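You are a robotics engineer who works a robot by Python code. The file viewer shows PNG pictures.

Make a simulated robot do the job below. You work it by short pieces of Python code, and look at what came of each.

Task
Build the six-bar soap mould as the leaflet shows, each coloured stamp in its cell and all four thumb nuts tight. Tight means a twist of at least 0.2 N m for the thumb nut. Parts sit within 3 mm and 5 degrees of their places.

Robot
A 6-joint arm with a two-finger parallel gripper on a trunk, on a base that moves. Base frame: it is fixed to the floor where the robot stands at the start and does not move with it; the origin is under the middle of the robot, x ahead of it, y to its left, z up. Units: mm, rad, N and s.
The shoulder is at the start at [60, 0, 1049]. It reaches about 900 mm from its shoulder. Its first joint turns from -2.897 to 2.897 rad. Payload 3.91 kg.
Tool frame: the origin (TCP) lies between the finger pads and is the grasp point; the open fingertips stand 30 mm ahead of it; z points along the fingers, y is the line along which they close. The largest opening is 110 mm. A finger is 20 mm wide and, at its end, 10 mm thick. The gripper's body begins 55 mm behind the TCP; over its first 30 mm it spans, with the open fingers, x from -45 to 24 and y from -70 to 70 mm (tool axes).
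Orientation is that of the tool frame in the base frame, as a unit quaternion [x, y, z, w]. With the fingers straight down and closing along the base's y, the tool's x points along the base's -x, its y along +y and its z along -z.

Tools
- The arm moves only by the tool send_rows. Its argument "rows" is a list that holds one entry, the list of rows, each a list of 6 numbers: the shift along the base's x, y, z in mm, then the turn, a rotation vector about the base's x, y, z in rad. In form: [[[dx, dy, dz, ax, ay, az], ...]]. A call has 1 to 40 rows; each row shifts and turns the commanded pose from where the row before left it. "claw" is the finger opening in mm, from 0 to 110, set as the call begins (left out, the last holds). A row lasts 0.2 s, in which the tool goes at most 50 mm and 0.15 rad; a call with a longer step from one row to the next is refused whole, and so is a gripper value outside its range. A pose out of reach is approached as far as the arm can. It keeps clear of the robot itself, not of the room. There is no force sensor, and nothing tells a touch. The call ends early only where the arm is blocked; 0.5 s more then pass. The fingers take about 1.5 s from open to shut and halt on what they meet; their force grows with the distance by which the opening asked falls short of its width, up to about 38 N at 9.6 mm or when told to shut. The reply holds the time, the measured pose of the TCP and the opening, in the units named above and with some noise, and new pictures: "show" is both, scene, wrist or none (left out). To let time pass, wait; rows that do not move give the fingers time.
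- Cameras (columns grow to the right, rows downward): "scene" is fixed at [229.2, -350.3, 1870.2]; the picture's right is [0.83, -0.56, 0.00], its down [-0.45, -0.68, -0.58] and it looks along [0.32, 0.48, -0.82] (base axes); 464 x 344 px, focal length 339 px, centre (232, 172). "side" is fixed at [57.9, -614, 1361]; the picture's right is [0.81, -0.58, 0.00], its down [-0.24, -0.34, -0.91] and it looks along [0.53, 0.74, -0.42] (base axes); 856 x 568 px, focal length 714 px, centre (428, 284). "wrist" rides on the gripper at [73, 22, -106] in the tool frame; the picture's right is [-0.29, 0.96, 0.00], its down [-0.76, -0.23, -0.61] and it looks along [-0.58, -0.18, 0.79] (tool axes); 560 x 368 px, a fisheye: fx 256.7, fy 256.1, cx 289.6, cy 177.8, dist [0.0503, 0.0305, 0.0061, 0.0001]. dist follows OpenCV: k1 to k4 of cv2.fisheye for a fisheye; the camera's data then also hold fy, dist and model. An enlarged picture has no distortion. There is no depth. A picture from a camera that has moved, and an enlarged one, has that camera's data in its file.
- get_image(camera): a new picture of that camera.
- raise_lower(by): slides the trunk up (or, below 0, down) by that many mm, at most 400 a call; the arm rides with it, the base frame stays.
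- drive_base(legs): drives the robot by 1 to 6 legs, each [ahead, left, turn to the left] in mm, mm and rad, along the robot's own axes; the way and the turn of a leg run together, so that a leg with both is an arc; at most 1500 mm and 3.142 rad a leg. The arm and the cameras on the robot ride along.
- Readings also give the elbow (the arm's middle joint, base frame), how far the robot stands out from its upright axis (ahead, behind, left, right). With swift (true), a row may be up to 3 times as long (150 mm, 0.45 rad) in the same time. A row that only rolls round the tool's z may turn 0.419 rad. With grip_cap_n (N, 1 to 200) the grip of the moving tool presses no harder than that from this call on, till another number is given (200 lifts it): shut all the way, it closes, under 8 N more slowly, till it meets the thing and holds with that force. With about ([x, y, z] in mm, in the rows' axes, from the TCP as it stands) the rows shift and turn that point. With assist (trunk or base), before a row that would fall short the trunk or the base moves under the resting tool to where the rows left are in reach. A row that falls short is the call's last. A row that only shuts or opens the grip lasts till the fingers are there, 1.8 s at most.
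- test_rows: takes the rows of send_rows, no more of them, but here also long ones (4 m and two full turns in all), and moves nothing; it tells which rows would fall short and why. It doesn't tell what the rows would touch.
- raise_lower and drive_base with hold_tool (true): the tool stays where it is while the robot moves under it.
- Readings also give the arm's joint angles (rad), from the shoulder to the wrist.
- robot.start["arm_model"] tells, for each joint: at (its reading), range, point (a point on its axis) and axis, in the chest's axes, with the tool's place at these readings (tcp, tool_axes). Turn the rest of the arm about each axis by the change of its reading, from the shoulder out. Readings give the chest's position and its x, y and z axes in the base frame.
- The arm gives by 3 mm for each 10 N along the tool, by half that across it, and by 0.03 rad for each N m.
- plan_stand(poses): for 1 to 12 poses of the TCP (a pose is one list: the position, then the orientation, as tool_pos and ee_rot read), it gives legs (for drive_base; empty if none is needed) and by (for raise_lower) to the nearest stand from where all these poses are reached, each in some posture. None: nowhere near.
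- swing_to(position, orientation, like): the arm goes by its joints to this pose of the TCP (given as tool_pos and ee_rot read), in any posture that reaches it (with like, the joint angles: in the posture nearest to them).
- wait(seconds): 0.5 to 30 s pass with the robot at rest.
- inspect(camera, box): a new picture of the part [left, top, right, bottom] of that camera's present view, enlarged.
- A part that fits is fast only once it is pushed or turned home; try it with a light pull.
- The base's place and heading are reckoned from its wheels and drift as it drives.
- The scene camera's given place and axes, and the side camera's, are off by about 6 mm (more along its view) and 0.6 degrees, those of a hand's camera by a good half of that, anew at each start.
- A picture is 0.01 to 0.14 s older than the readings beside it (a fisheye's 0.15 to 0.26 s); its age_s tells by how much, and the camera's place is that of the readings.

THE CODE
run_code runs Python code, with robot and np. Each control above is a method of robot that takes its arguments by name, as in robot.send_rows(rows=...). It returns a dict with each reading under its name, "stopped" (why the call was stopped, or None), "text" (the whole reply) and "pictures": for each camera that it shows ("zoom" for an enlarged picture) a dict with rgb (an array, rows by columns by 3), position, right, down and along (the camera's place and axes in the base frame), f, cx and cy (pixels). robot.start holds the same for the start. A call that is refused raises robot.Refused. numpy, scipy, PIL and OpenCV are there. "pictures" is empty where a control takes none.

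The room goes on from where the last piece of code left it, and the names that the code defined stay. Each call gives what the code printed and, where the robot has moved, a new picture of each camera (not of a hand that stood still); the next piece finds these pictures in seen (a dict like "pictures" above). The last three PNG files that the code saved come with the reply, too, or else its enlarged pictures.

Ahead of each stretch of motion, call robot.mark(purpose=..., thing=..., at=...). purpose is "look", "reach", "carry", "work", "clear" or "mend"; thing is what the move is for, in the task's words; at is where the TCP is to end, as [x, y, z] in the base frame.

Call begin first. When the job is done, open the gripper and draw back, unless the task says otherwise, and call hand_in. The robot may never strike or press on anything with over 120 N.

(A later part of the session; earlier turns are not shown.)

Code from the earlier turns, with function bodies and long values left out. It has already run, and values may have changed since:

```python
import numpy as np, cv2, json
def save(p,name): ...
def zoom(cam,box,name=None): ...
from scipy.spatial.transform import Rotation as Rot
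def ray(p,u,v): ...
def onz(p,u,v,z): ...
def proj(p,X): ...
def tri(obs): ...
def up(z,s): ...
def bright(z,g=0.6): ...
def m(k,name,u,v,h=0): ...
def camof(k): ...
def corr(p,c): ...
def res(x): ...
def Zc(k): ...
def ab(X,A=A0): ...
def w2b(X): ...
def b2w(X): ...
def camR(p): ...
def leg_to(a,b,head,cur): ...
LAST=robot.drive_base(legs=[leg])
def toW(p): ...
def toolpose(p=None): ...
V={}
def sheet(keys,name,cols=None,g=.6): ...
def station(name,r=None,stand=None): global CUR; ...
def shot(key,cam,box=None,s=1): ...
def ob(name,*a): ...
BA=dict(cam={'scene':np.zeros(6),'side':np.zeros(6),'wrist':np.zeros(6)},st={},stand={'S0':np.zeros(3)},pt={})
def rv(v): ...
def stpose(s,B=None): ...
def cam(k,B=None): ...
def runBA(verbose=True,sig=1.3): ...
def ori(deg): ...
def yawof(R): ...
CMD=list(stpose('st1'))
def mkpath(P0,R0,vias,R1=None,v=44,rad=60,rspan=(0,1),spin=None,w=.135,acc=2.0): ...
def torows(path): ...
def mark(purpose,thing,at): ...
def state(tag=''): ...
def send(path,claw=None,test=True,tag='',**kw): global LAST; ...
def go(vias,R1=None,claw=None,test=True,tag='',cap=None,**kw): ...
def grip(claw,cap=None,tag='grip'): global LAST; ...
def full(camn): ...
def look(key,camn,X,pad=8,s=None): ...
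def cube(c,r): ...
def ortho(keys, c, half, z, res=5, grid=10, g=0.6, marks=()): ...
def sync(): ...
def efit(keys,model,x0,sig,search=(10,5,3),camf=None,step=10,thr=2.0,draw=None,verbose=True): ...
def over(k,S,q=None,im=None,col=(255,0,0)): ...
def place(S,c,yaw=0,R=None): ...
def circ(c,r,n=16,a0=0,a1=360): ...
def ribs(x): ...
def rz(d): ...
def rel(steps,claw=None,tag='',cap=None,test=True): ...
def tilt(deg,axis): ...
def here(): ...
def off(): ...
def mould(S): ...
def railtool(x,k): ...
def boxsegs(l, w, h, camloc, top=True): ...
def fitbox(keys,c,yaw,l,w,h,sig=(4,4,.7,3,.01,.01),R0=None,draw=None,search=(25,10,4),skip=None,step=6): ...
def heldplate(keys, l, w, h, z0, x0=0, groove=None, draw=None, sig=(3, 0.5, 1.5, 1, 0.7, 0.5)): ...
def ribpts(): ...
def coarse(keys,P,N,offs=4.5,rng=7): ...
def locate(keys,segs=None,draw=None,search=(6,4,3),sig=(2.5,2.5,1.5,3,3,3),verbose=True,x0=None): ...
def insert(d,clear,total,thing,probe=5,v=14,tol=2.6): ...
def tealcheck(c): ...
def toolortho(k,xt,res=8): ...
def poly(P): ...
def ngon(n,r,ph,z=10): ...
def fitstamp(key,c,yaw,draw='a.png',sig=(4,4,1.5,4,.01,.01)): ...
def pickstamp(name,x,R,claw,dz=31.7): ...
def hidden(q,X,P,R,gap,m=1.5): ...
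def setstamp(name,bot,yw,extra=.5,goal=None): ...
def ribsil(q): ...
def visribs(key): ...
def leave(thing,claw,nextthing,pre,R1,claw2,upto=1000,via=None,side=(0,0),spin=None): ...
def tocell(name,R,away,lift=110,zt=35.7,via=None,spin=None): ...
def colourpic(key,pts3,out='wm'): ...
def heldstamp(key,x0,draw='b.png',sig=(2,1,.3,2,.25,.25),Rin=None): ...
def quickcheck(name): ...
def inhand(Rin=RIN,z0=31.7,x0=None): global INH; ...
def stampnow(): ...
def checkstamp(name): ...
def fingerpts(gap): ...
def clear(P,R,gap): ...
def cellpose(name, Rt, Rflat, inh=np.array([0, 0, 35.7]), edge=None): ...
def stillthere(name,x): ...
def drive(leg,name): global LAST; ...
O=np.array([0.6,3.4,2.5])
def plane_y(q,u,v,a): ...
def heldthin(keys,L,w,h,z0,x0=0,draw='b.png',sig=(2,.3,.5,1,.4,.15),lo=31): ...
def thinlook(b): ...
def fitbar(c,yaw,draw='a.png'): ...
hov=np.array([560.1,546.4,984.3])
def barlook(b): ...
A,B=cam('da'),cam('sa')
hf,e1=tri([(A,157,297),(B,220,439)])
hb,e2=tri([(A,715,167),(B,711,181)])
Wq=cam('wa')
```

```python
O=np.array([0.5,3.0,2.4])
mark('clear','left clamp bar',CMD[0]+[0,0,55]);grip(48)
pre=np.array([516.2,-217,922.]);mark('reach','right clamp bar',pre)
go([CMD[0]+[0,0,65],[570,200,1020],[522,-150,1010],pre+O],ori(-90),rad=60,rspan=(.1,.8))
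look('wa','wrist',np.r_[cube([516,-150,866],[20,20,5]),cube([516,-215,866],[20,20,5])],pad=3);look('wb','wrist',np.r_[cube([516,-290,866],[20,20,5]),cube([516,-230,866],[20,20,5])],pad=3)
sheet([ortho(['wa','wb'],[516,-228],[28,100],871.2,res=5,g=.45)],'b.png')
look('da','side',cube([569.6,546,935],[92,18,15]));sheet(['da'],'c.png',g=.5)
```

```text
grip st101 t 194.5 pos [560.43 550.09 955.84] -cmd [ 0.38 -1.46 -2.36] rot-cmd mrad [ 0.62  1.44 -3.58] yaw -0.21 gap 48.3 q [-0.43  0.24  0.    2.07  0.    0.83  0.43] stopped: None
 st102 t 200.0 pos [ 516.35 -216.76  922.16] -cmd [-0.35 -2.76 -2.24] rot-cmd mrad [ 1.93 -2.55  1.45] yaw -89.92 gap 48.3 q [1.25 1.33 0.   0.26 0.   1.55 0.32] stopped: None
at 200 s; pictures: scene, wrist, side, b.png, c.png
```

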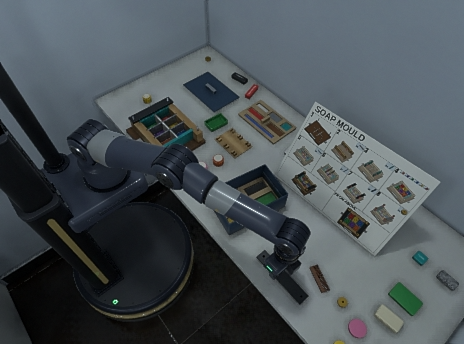

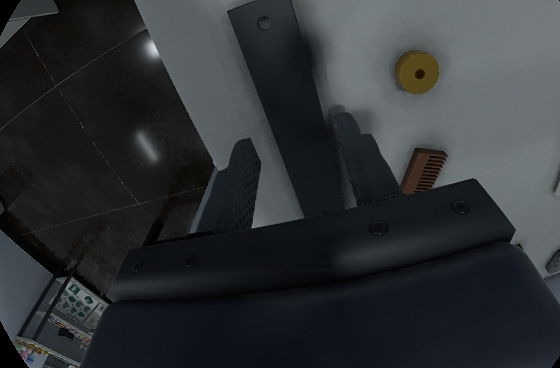

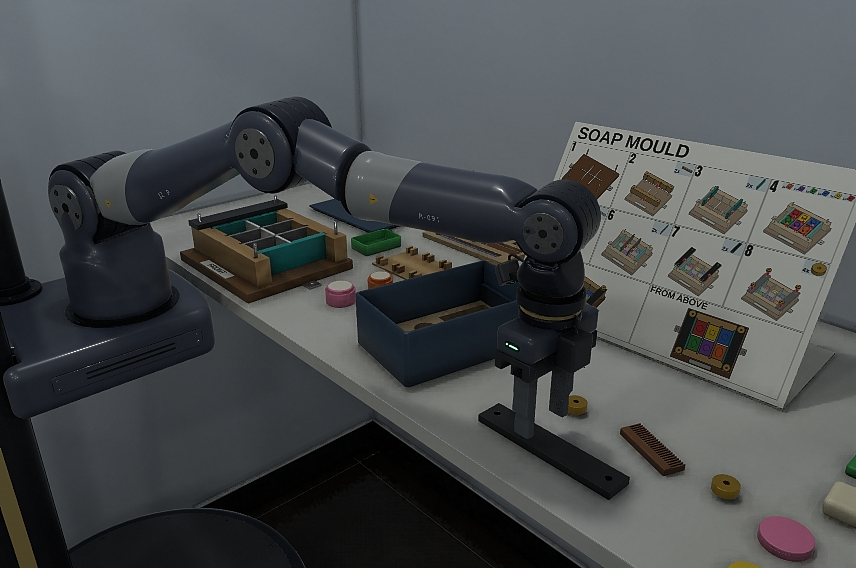

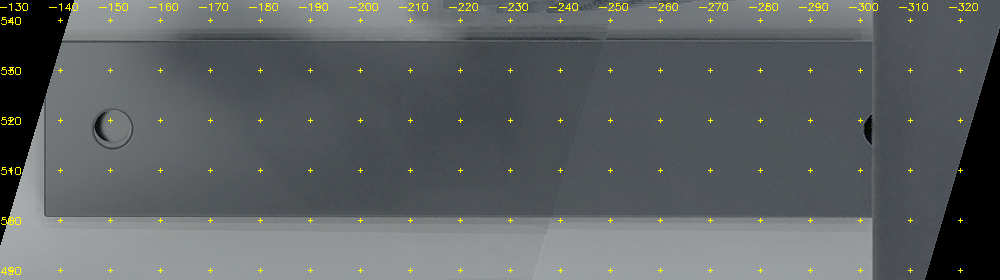

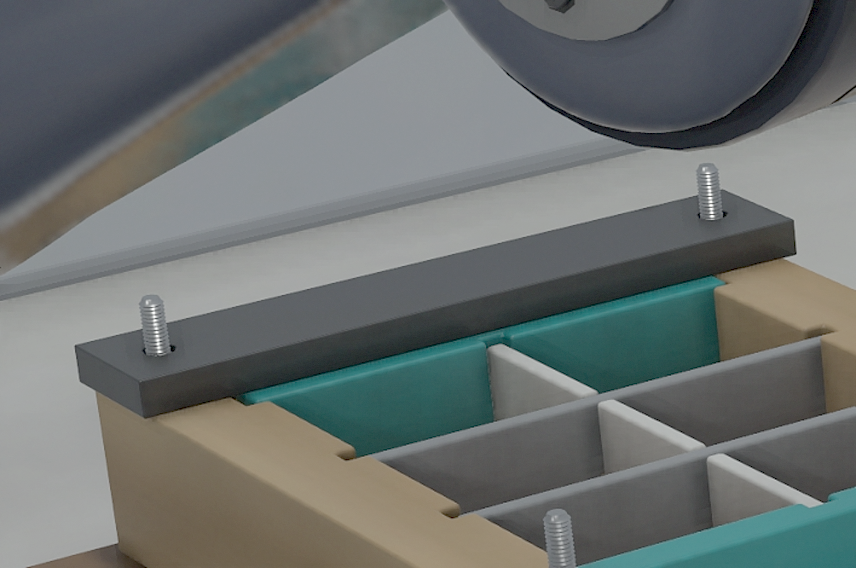

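```python
g=np.array([518.4,-218.7,893.3]);o=off()
mark('reach','right clamp bar',g)
go([g+o+[0,0,16],g+o],ori(-90.05),v=14,rad=10)
shot('wa','wrist',[200,0,340,130]);sheet([ortho(['wa'],[518,-175],[28,45],871.2,res=5,g=.45)],'b.png')
```

```text
st103 t 201.2 pos [ 517.75 -219.    893.18] -cmd [-1.   -3.05 -2.36] rot-cmd mrad [ 2.28 -2.99  2.42] yaw -89.91 gap 48.3 q [1.24 1.37 0.   0.27 0.   1.51 0.32] stopped: None
at 201 s; pictures: scene, wrist, side, b.png
```

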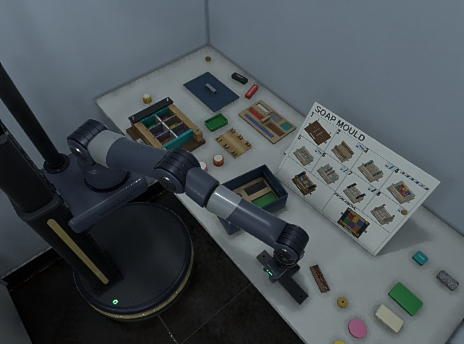

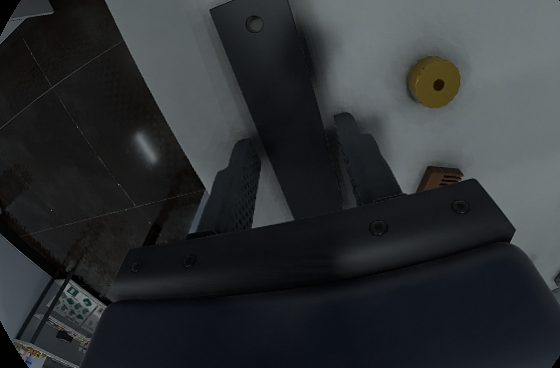

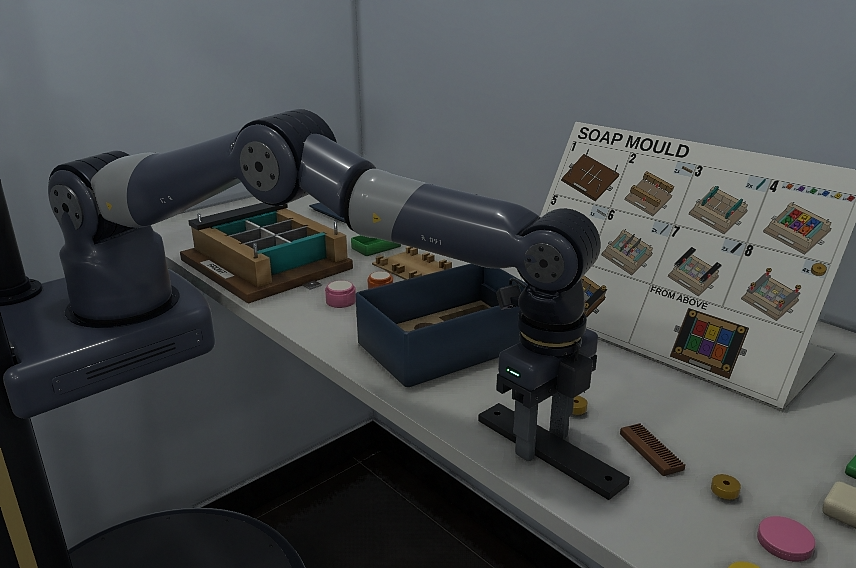

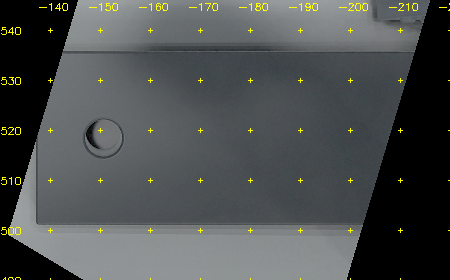

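```python
grip(0)
hov=np.array([491.9+68.4-.6,351.6+1.2,984.6])
mark('carry','right clamp bar',hov)
go([CMD[0]+[0,22,122],[560,100,1022],hov+O+[0,-10,32],hov+O],ori(0),rad=45,rspan=(.2,.85))
barlook(351.5)
```

```text
grip st104 t 202.0 pos [ 518.19 -219.81  892.86] -cmd [-0.56 -3.86 -2.67] rot-cmd mrad [ 2.8  -1.98  1.76] yaw -89.95 gap 35.0 q [1.24 1.38 0.   0.25 0.   1.51 0.33] stopped: None
 st105 t 207.2 pos [560.66 352.93 983.96] -cmd [ 0.46 -2.87 -3.04] rot-cmd mrad [ 0.74 -1.68 -2.6 ] yaw -0.15 gap 35.0 q [ 0.29  0.14  0.    2.07  0.    0.93 -0.29] stopped: None
at 207 s; pictures: scene, wrist, side, a.png, b.png, c.png
```

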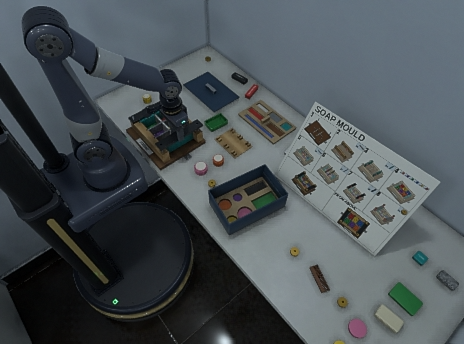

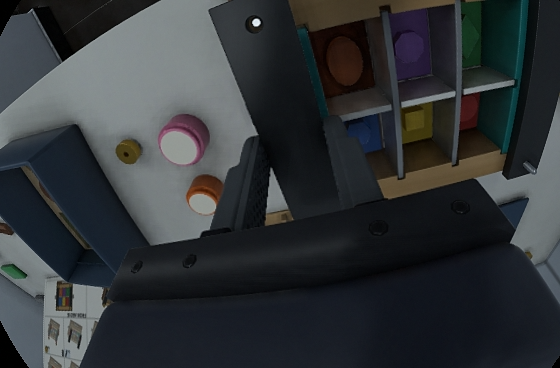

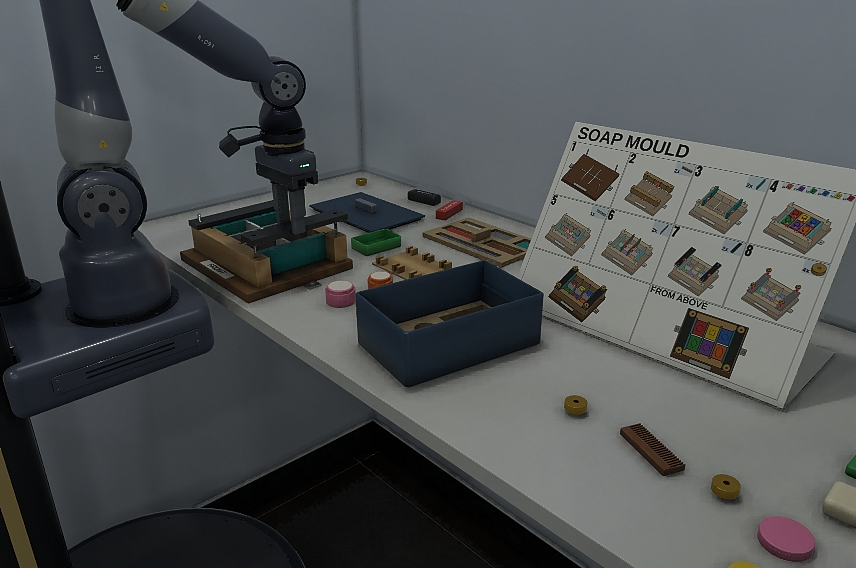

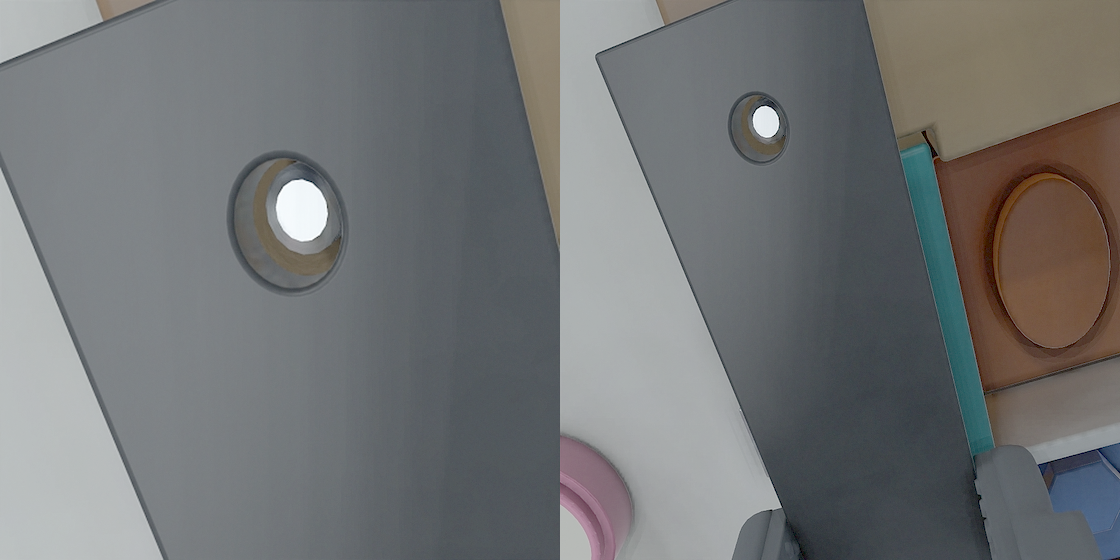

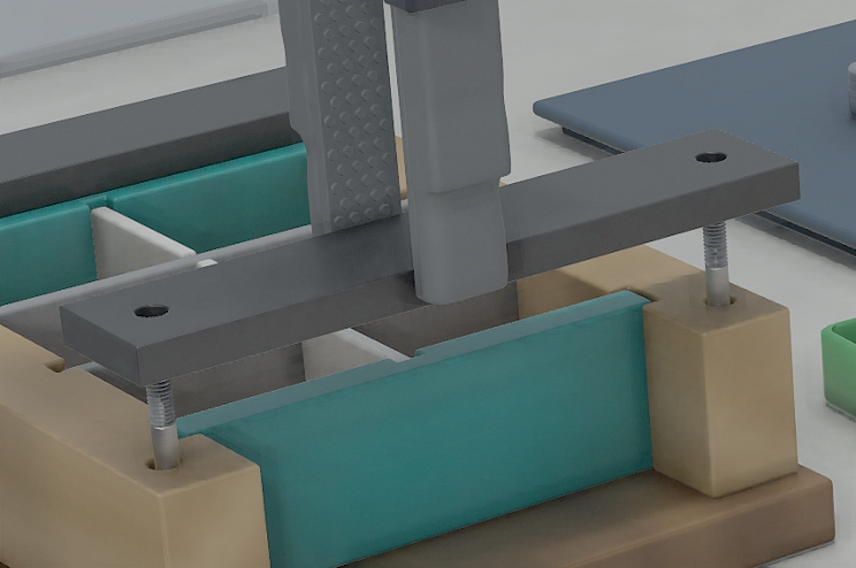

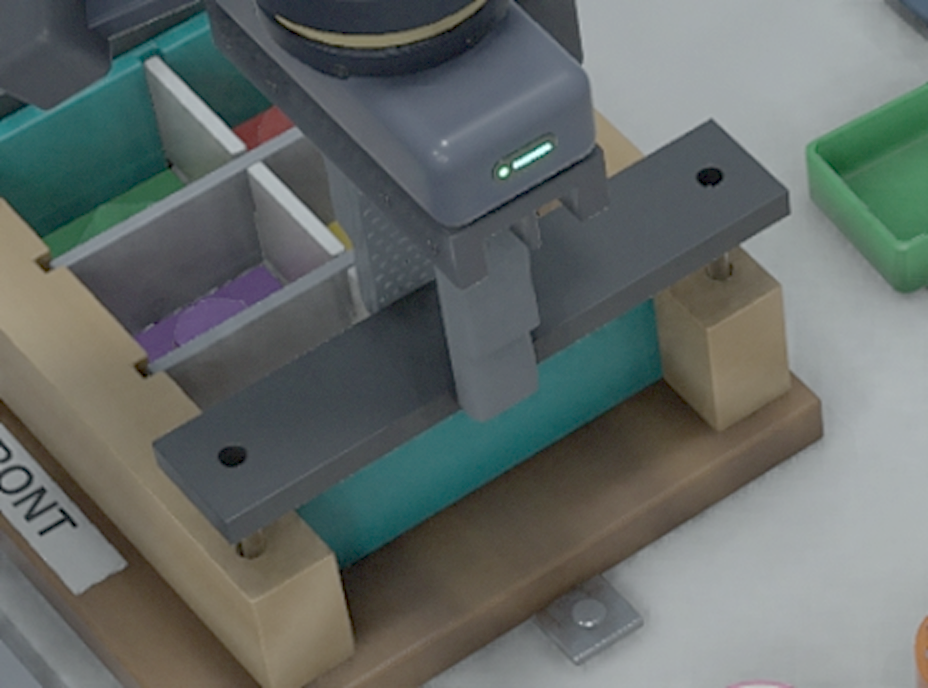

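```python
A,B=cam('da'),cam('sa')
hf,e1=tri([(A,151,311),(B,232,456)]);hb,e2=tri([(A,711,157),(B,709,177)]);print(hf,hb,e1,e2)
Wq=cam('wa');wh,ws=onz(Wq,288,223,hf[2]),onz(Wq,302,210,947.4);print('wrist hole',wh,'stud',ws)
ef=((np.array([492.0,351.8])-hf[:2])+(ws-wh)[:2])/2;eb=np.array([647.3,351.1])-hb[:2];print(ef,eb)
if max(abs(ef).max(),abs(eb).max())<2.5:
    insert(((ef[0]+eb[0])/2,ef[1]*.56+eb[1]*.44,np.degrees((eb[1]-ef[1])/155)),hf[2]-10-947.4,hf[2]-10-923.7,'right clamp bar',probe=5,v=10)
    look('da','side',cube([569.6,351,935],[92,18,15]));sheet(['da'],'b.png',g=.5)
```

```text
[491.79 351.82 960.87] [647.3  350.81 961.66] [0.08, 0.08] [0.19, 0.19]
wrist hole [492.47 353.53 960.87] stud [492.33 352.92 947.4 ]
[ 0.03 -0.31] [0.   0.29]
 st106 t 208.0 pos [560.05 352.8  974.41] -cmd [-0.17 -2.95 -4.12] rot-cmd mrad [ 1.47 -1.84 -6.15] yaw -0.13 gap 35.0 q [ 0.29  0.15  0.    2.09  0.    0.9  -0.29] stopped: None
sank 9.6 of 8.5
 st107 t 209.3 pos [560.74 351.98 957.82] -cmd [ 0.52 -3.77 -2.01] rot-cmd mrad [ 1.57  0.33 -5.76] yaw -0.11 gap 35.0 q [ 0.29  0.2   0.    2.11  0.    0.83 -0.29] stopped: None
total sank 26.1 of 27.2
at 209 s; pictures: scene, wrist, side, b.png
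```

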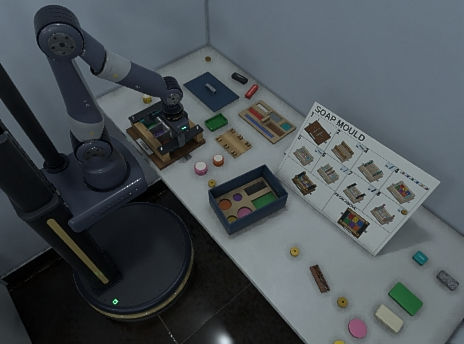

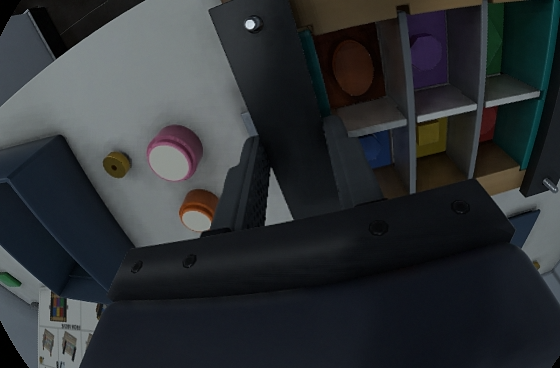

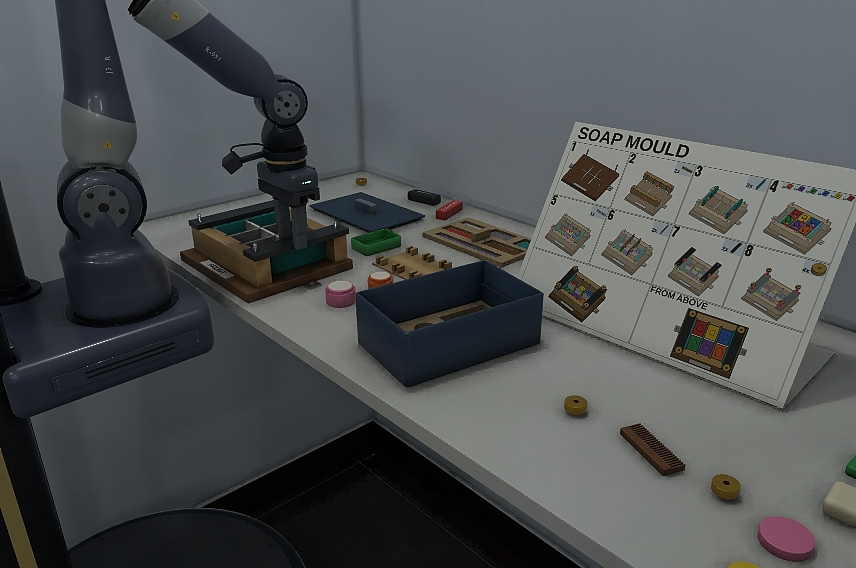

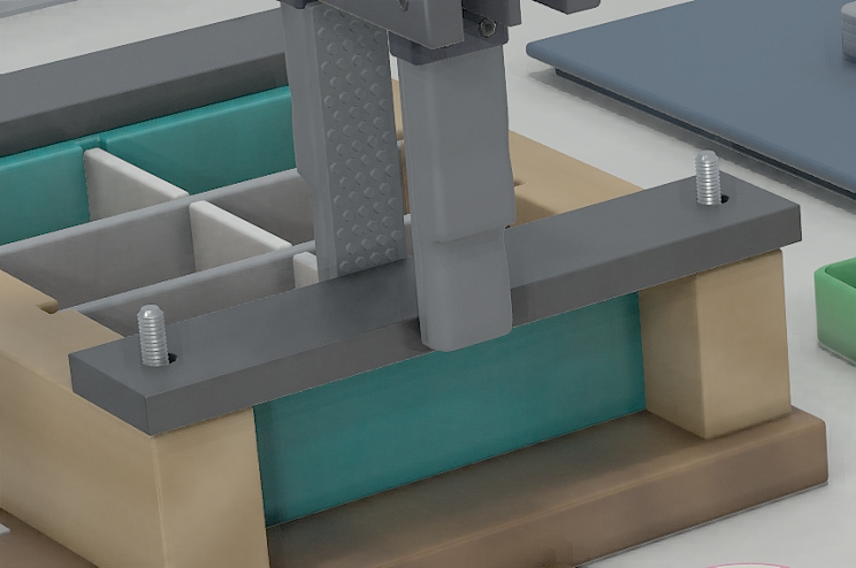

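```python
leave('right clamp bar',46,'first thumb nut',np.array([560.5,161.,932.]),ori(90),40,upto=1000)
def fitnut(c,key='wa',draw='a.png',r=13.,sig=(4,4,.3,1,1)):
    look(key,'wrist',cube([c[0],c[1],c[2]-5],[19,19,7]),pad=2)
    q=cam(key);d=np.array(c)-q['position'];az=np.degrees(np.arctan2(d[1],d[0]))
    def model(x,k): return circ(x[:3],x[3],16,az-80,az+80)+circ(x[:3],x[4],12)+circ(x[:3]-[0,0,9.5],x[3],12,az+110,az+250)
    return efit([key],model,list(c)+[r,3.],sig,search=(40,16,6,3),step=4,draw=draw)
x=fitnut([560.5,161,875.3])
```

```text
grip st108 t 209.8 pos [560.78 352.45 957.35] -cmd [ 0.56 -3.3  -2.48] rot-cmd mrad [ 0.61 -0.46 -6.3 ] yaw -0.14 gap 45.9 q [ 0.29  0.2   0.    2.11  0.    0.83 -0.29] stopped: None
 st109 t 213.7 pos [559.82 160.11 933.47] -cmd [-1.18 -3.89 -0.93] rot-cmd mrad [3.75 5.1  4.18] yaw 90.24 gap 45.9 q [ 0.8   0.49  0.    1.81 -0.    0.84 -2.37] stopped: None
fit [561.41 161.07 875.34  13.39   3.44] sd [0.04 0.13 0.3  0.03 0.03] n 206 inl 0.74
at 214 s; pictures: scene, wrist, side, a.png
```

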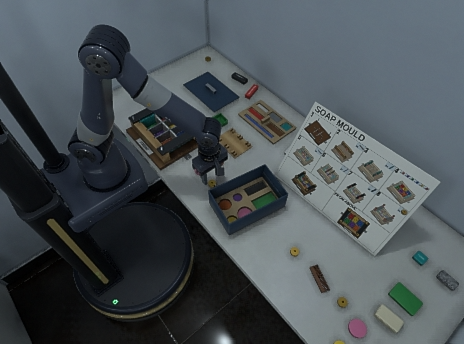

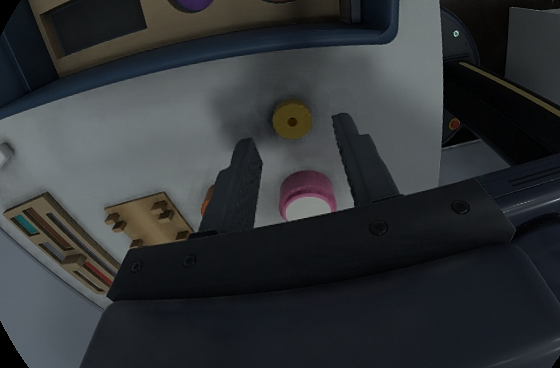

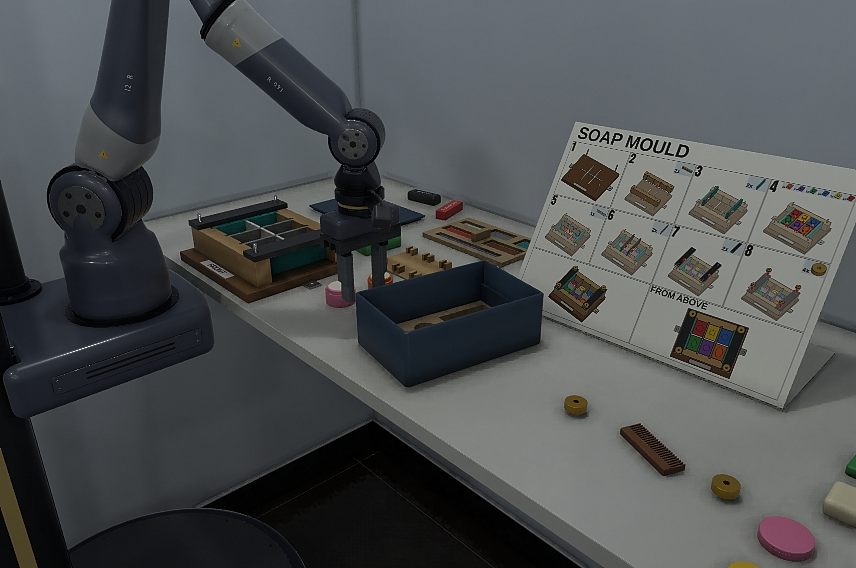

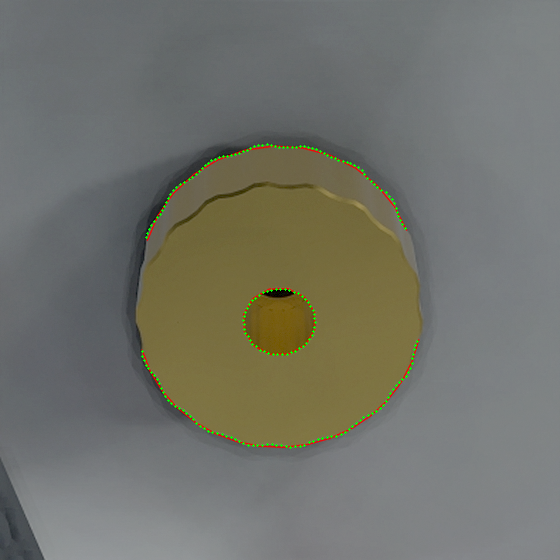

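```python
g=np.array([x[0],x[1],894.6]);o=off()
mark('reach','first thumb nut',g)
go([g+o+[0,0,20],g+o],ori(90),claw=38,v=16,rad=10)
def nutintool(z0=19.2,draw='a.png',sz=.3,R_=None):
    shot('wa','wrist',[255,100,335,185]);P,R=here();q=cam('wa');gap=LAST['finger_gap'];Rn=R if R_ is None else R_
    c0=P+R.apply([0,0,z0]);d=Rn.inv().apply(c0-q['position']);az=np.degrees(np.arctan2(d[1],d[0]))
    S=circ([0,0,0],13.4,16,az-80,az+80)+circ([0,0,0],3.44,12)+circ([0,0,9.5],13.4,12,az+110,az+250)
    S=[s for s in S if not hidden(q,c0+Rn.apply((s[0]+s[1])/2),P,R,gap,1.)]
    x=efit(['wa'],lambda x,k:place(S,P+R.apply(x),R=Rn),[0,0,z0],[3,3,sz],search=(35,14,6,3),step=4,draw=draw);return x
n=nutintool(here()[0][2]-875.3)
```

```text
st110 t 215.0 pos [560.35 161.92 893.81] -cmd [-2.24 -3.04 -1.72] rot-cmd mrad [2.49 7.02 3.72] yaw 90.21 gap 37.9 q [ 0.79  0.58  0.    1.83 -0.    0.73 -2.37] stopped: None
fit [ 0.88  0.9  20.63] sd [0.07 0.03 0.13] n 224 inl 0.57
at 215 s; pictures: scene, wrist, side, a.png
```

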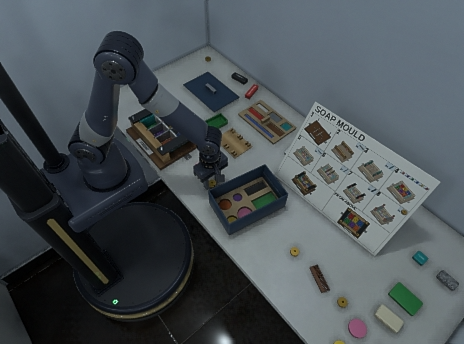

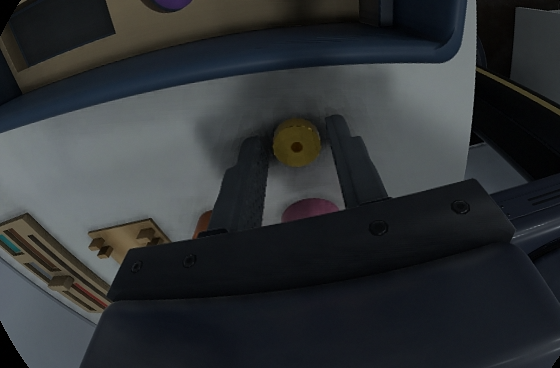

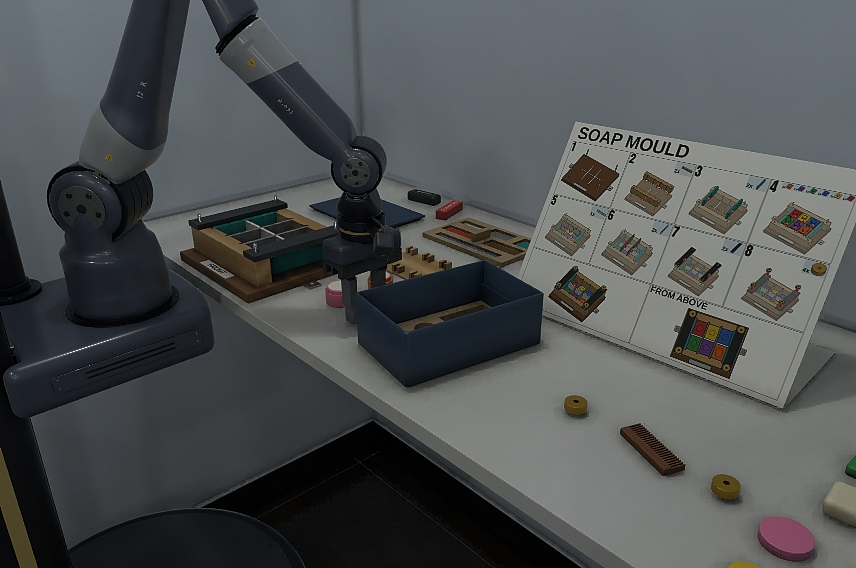

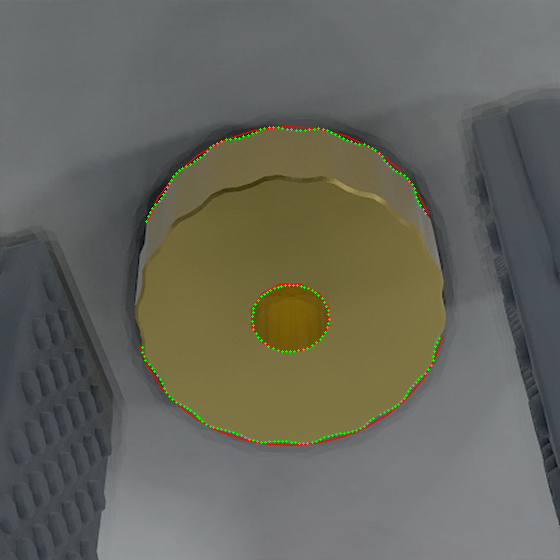

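```python
grip(0);n=nutintool(19.5);NUT=n.copy()
STUD={'BR':np.array([647.3,351.15,947.4]),'BL':np.array([647.65,546.0,947.4]),'FR':np.array([492.0,351.7,947.4]),'FL':np.array([492.2,546.7,947.4])}
R1=ori(148);hov=STUD['BR']+[0,0,5]-R1.apply([n[0],n[1],33.3]);mark('carry','first thumb nut',hov)
go([CMD[0]+[0,0,120],hov+O+[-4,-8,32],hov+O],R1,rad=40,rspan=(.25,.9))
def nutlook(s):
    shot('wa','wrist',[245,70,345,185]);look('da','side',cube(STUD[s]+[0,0,8],18));look('sa','scene',cube(STUD[s]+[0,0,8],18))
    sheet(['wa'],'a.png',g=.5);sheet(['da'],'b.png',g=.5);sheet(['sa'],'c.png',g=.5)
nutlook('BR')
```

```text
grip st111 t 215.8 pos [560.56 161.75 893.34] -cmd [-2.04 -3.21 -2.18] rot-cmd mrad [-2.76 -1.01  1.51] yaw 90.09 gap 25.2 q [ 0.79  0.58  0.    1.84  0.    0.72 -2.37] stopped: None
fit [ 0.45 -0.02 19.32] sd [0.07 0.03 0.13] n 187 inl 0.73
 st112 t 218.9 pos [646.12 353.09 984.49] -cmd [-1.28 -1.28 -3.61] rot-cmd mrad [-4.96 -0.06 -2.53] yaw 147.86 gap 25.2 q [ 0.21  0.34  0.    1.83 -0.    0.98 -2.79] stopped: None
at 219 s; pictures: scene, wrist, side, a.png, b.png, c.png
```

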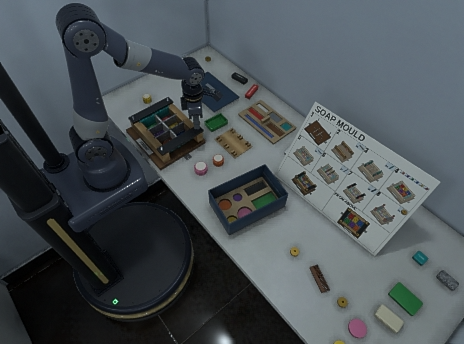

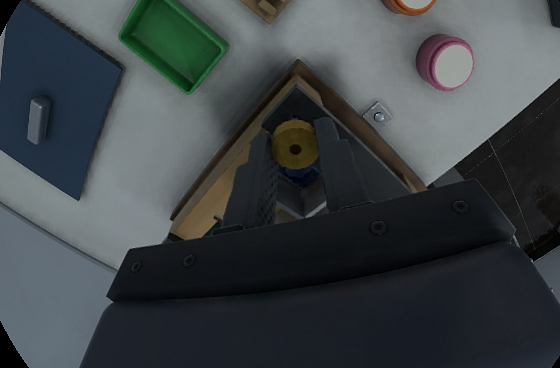

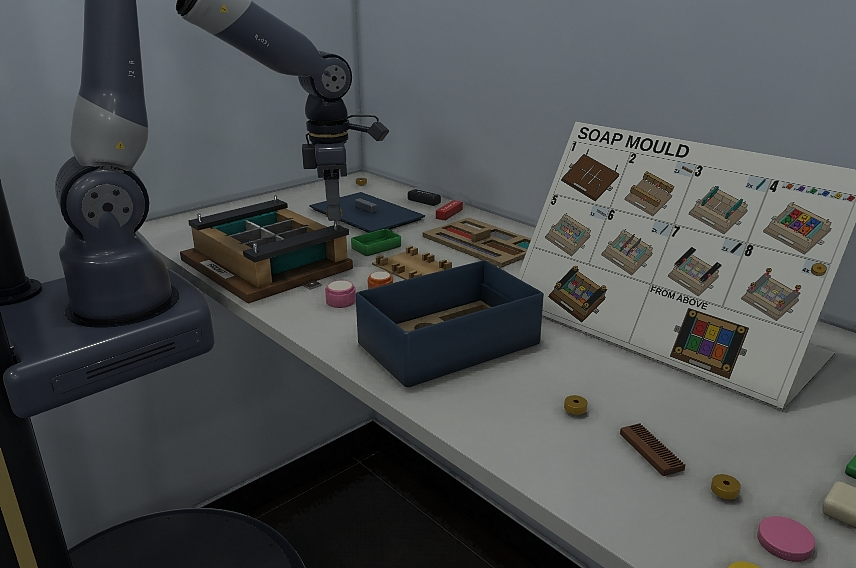

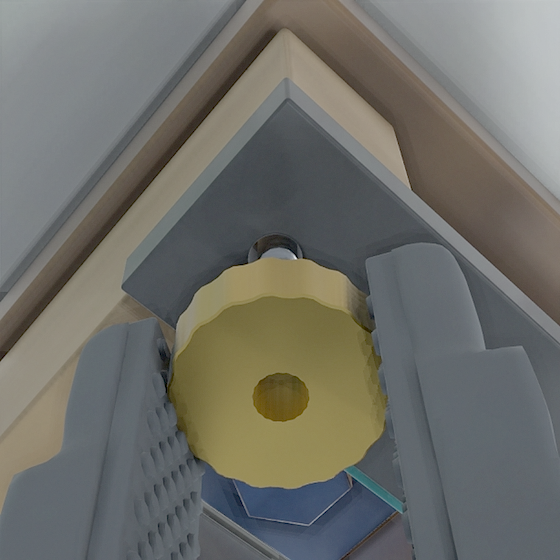

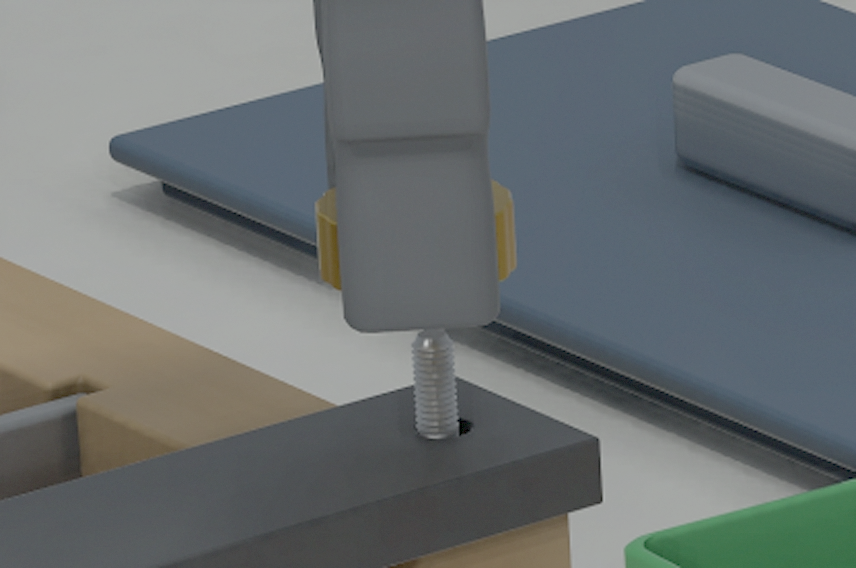

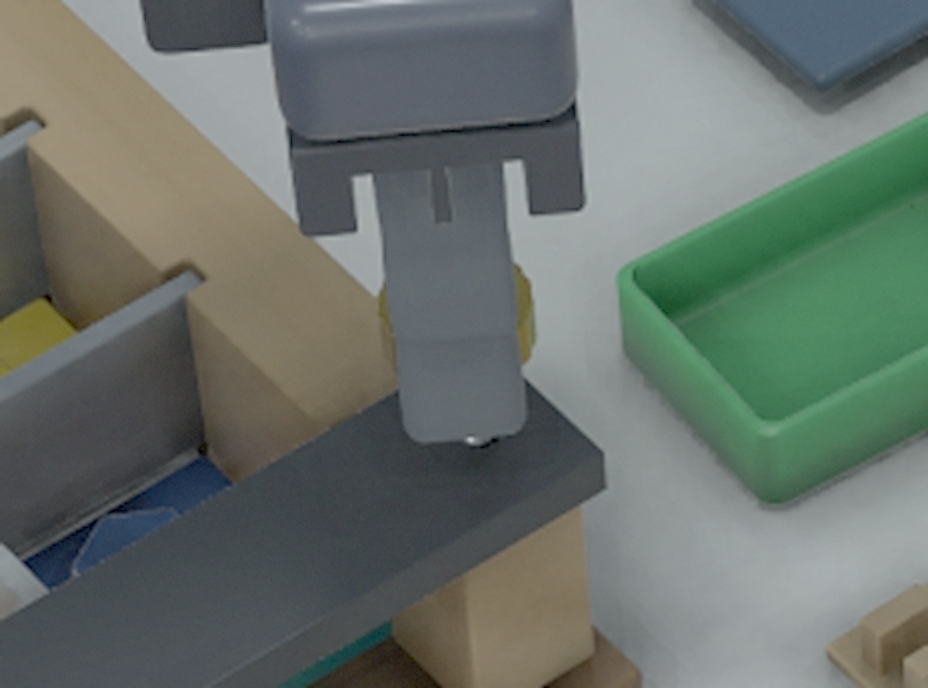

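```python
A=cam('da');Wq=cam('wa');P,R=here()
def sideoff(u,v,s):
    o,d=ray(A,u,v);r=np.array([d[1],-d[0],0]);r/=np.linalg.norm(r);return r,(o-STUD[s])@r, o+d*np.linalg.norm((STUD[s]-o)[:2])/np.linalg.norm(d[:2])
print(sideoff(416.5,240,'BR'),sideoff(432,333,'BR'))
print('wrist: nut top',R.inv().apply(onz(Wq,281,397,P[2]-19.3)-P),'stud foot',R.inv().apply(onz(Wq,279,266,933.7)-P),'bar hole',R.inv().apply(onz(Wq,276,260,933.7)-P),'axis',R.apply([0,0,1000]))
sheet([cv2.resize(bright(V['wa'],.5)['rgb'][215:295,235:315],None,fx=7,fy=7,interpolation=cv2.INTER_CUBIC)],'a.png')
```

```text
(array([ 0.83, -0.56,  0.  ]), np.float64(-1.2217335700147527), array([646.29, 351.84, 961.04])) (array([ 0.82, -0.57,  0.  ]), np.float64(0.12565132738899112), array([647.4 , 351.08, 947.34]))
wrist: nut top [ 0.31  0.07 19.3 ] stud foot [ 2.41  0.85 50.8 ] bar hole [ 3.4  0.7 50.8] axis [   0.05   -4.96 -999.99]
at 219 s; pictures: a.png
```

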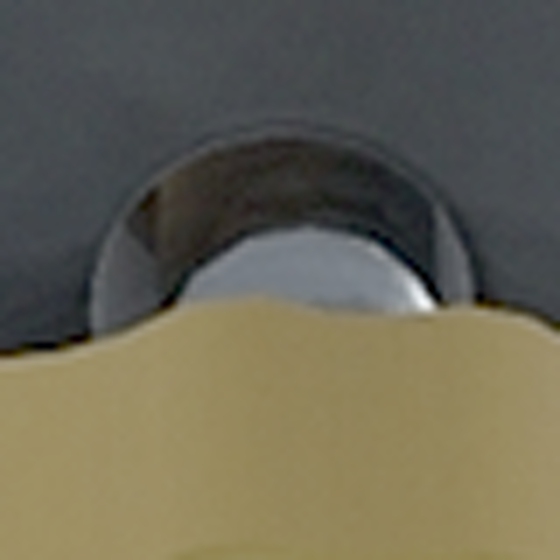

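```python
mark('carry','first thumb nut',here()[0]+[.75,-1.35,-6])
rel([[.75,-1.35,-1.5],[0,0,-2.5],[0,0,-2],[0,0,-1.5]])
def nutside(s,name='b.png'):
    look('da','side',cube(STUD[s]+[0,0,2],18));A=cam('da');im=bright(V['da'],.5)['rgb'].copy()
    o=A['position'];d=STUD[s]-o;r=np.array([d[1],-d[0],0]);r/=np.linalg.norm(r)
    for z in range(934,968,2):
        for sg in(-1,1):
            p=proj(A,[np.r_[STUD[s][:2],z]+r*sg*k for k in(13.4,16)]).round().astype(int);cv2.line(im,tuple(p[0]),tuple(p[1]),(255,0,0),1)
        if z%4==0:cv2.putText(im,str(z),tuple(p[1]+[3,4]),0,.4,(255,255,0))
    sheet([im[100:480,230:630]],name)
nutside('BR')
```

```text
st113 t 219.9 pos [647.28 350.05 979.35] -cmd [-0.88 -2.97 -1.25] rot-cmd mrad [-4.64  0.8  -3.56] yaw 147.80 gap 25.2 q [ 0.22  0.35  0.    1.83 -0.    0.96 -2.8 ] stopped: None
at 220 s; pictures: scene, wrist, side, b.png
```

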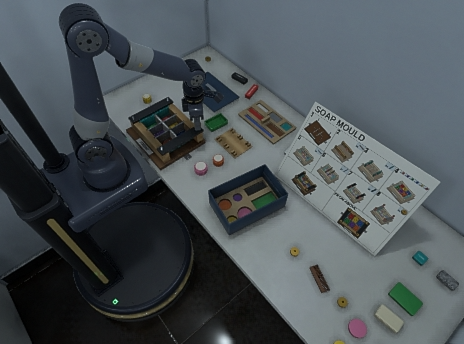

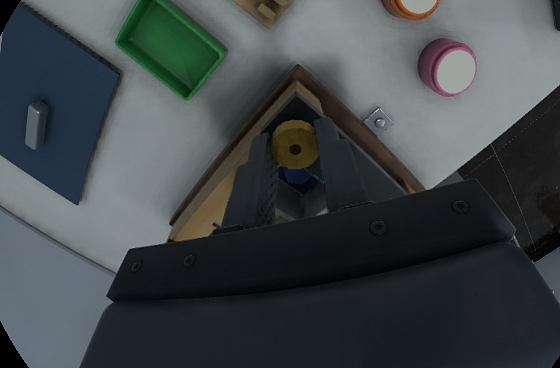

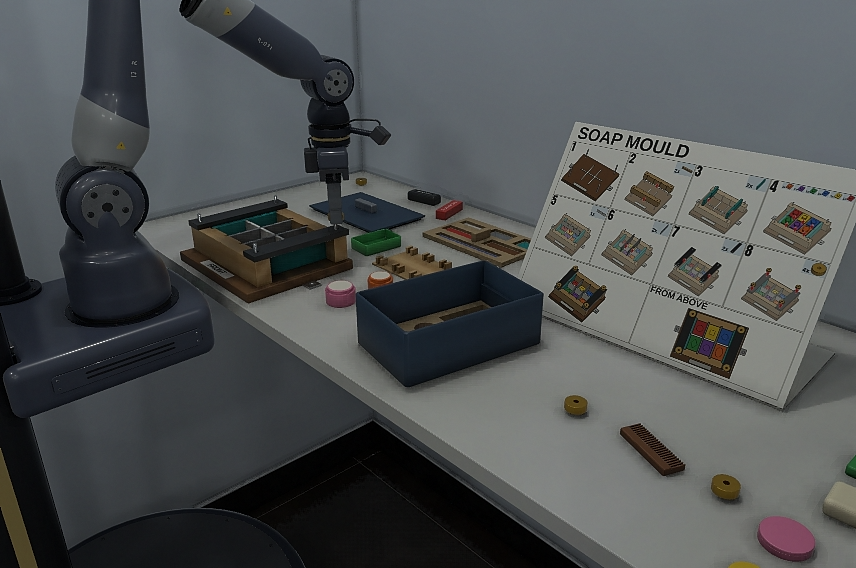

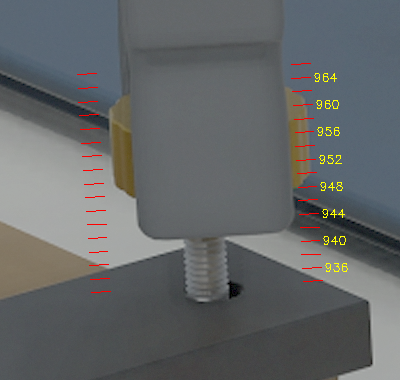

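```python
def turn(angle,dz=0,claw=None,cap=None,w=.4,lead=0,shift=(0,0),tag='turn'):
    n=int(np.ceil(abs(angle)/w+1));wt=np.ones(n);wt[0]=wt[-1]=.5;wt/=wt.sum()
    path=[tuple(CMD)]*(1+lead)
    for f in wt: path.append((path[-1][0]+np.array([shift[0],shift[1],dz])*f,Rot.from_rotvec([0,0,angle*f])*path[-1][1]))
    send(path,claw,True,tag,**({} if cap is None else {'grip_cap_n':cap}))
print(CMD[1].apply([0,0,1]))
mark('work','first thumb nut',here()[0]+[0,0,-1.5])
try:
    turn(-5.65,-1.2,w=.35);nutside('BR')
except robot.Refused as e: print('refused',e)
```

```text
[ 0.  0. -1.]
turn st114 t 223.9 pos [647.62 350.7  975.58] -cmd [-0.53 -2.32 -3.82] rot-cmd mrad [-1.24  0.27  0.95] yaw -175.67 gap 25.2 q [0.22 0.36 0.   1.83 0.   0.95 2.84] stopped: None
at 224 s; pictures: scene, wrist, side, b.png
```

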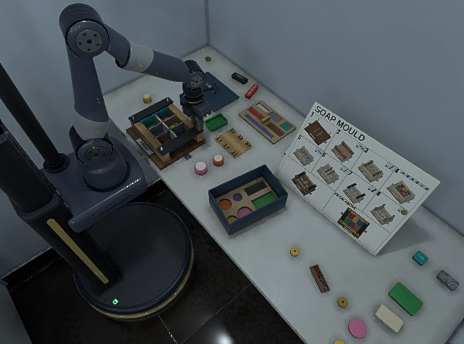

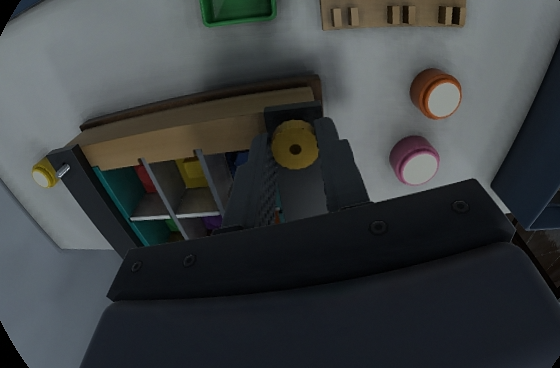

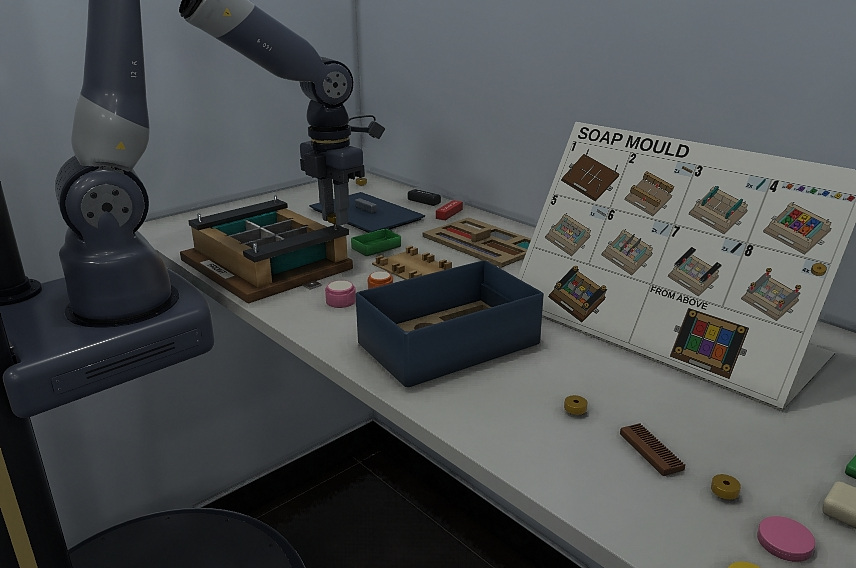

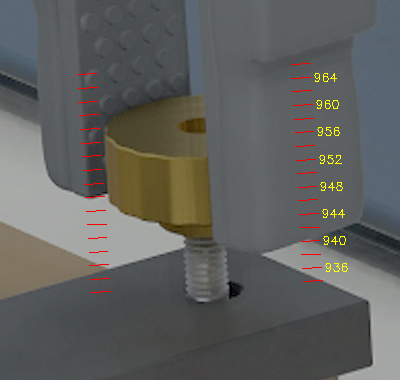

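```python
def nutz(s,z0,draw=None):
    look('da','side',cube(STUD[s]+[0,0,2],18));A=cam('da');d=A['position']-STUD[s];az=np.degrees(np.arctan2(d[1],d[0]));P,R=here();gap=LAST['finger_gap']
    c=np.r_[STUD[s][:2],z0];Pt=np.r_[STUD[s][:2],P[2]]
    S=circ([0,0,0],13.3,30,az+95,az+265)+circ([0,0,-9.5],13.3,30,az-85,az+85)
    def hid(m):
        L=R.inv().apply(m+(A['position']-m)/np.linalg.norm(A['position']-m)*np.linspace(.5,60,120)[:,None]-Pt);y=abs(L[:,1])-gap/2
        return ((abs(L[:,0])<11.5)&(y>-1)&(y<16)&(L[:,2]<32)).any()
    S=[e for e in S if not hid(c+(e[0]+e[1])/2)]
    im=V['da']['rgb'].astype(np.float32)+4;g=np.clip(((im[...,0]+im[...,1])/2/im[...,2]-1.15)/.45,0,1);z=dict(V['da']);z['rgb']=np.repeat((g*255).astype(np.uint8)[...,None],3,2);V['dm']=z
    x=efit(['dm'],lambda x,k:place(S,c+[0,0,x[0]]),[0],[3],search=(25,10,5),step=4,draw=draw,verbose=False);print('nut top %.2f, gap to bar %.2f'%(z0+x[0],z0+x[0]-14-933.7));return z0+x[0]
zt1=nutz('BR',957,'a.png')
mark('work','first thumb nut',here()[0]+[0,0,-3.4])
turn(5.65,-1.6,claw=36,lead=1,tag='back');grip(0)
turn(-5.65,-3.3);zt2=nutz('BR',zt1-3.3);nutside('BR')
```

```text
nut top 957.62, gap to bar 9.92
back st115 t 228.0 pos [647.59 349.69 974.52] -cmd [-0.56 -3.33 -3.28] rot-cmd mrad [ 0.49  6.16 -0.59] yaw 147.97 gap 36.1 q [ 0.23  0.36  0.    1.83  0.    0.95 -2.81] stopped: None
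grip st116 t 228.5 pos [648.66 350.12 975.01] -cmd [ 0.5  -2.89 -2.79] rot-cmd mrad [ 0.74  4.71 -0.82] yaw 147.95 gap 25.1 q [ 0.22  0.36  0.    1.83  0.    0.95 -2.81] stopped: None
turn st117 t 232.1 pos [650.56 350.95 974.27] -cmd [ 2.41 -2.07 -0.23] rot-cmd mrad [-0.37 -1.42 -3.67] yaw -175.93 gap 24.9 q [0.22 0.36 0.   1.83 0.   0.95 2.85] stopped: None
nut top 949.99, gap to bar 2.29
at 232 s; pictures: scene, wrist, side, a.png, b.png
```

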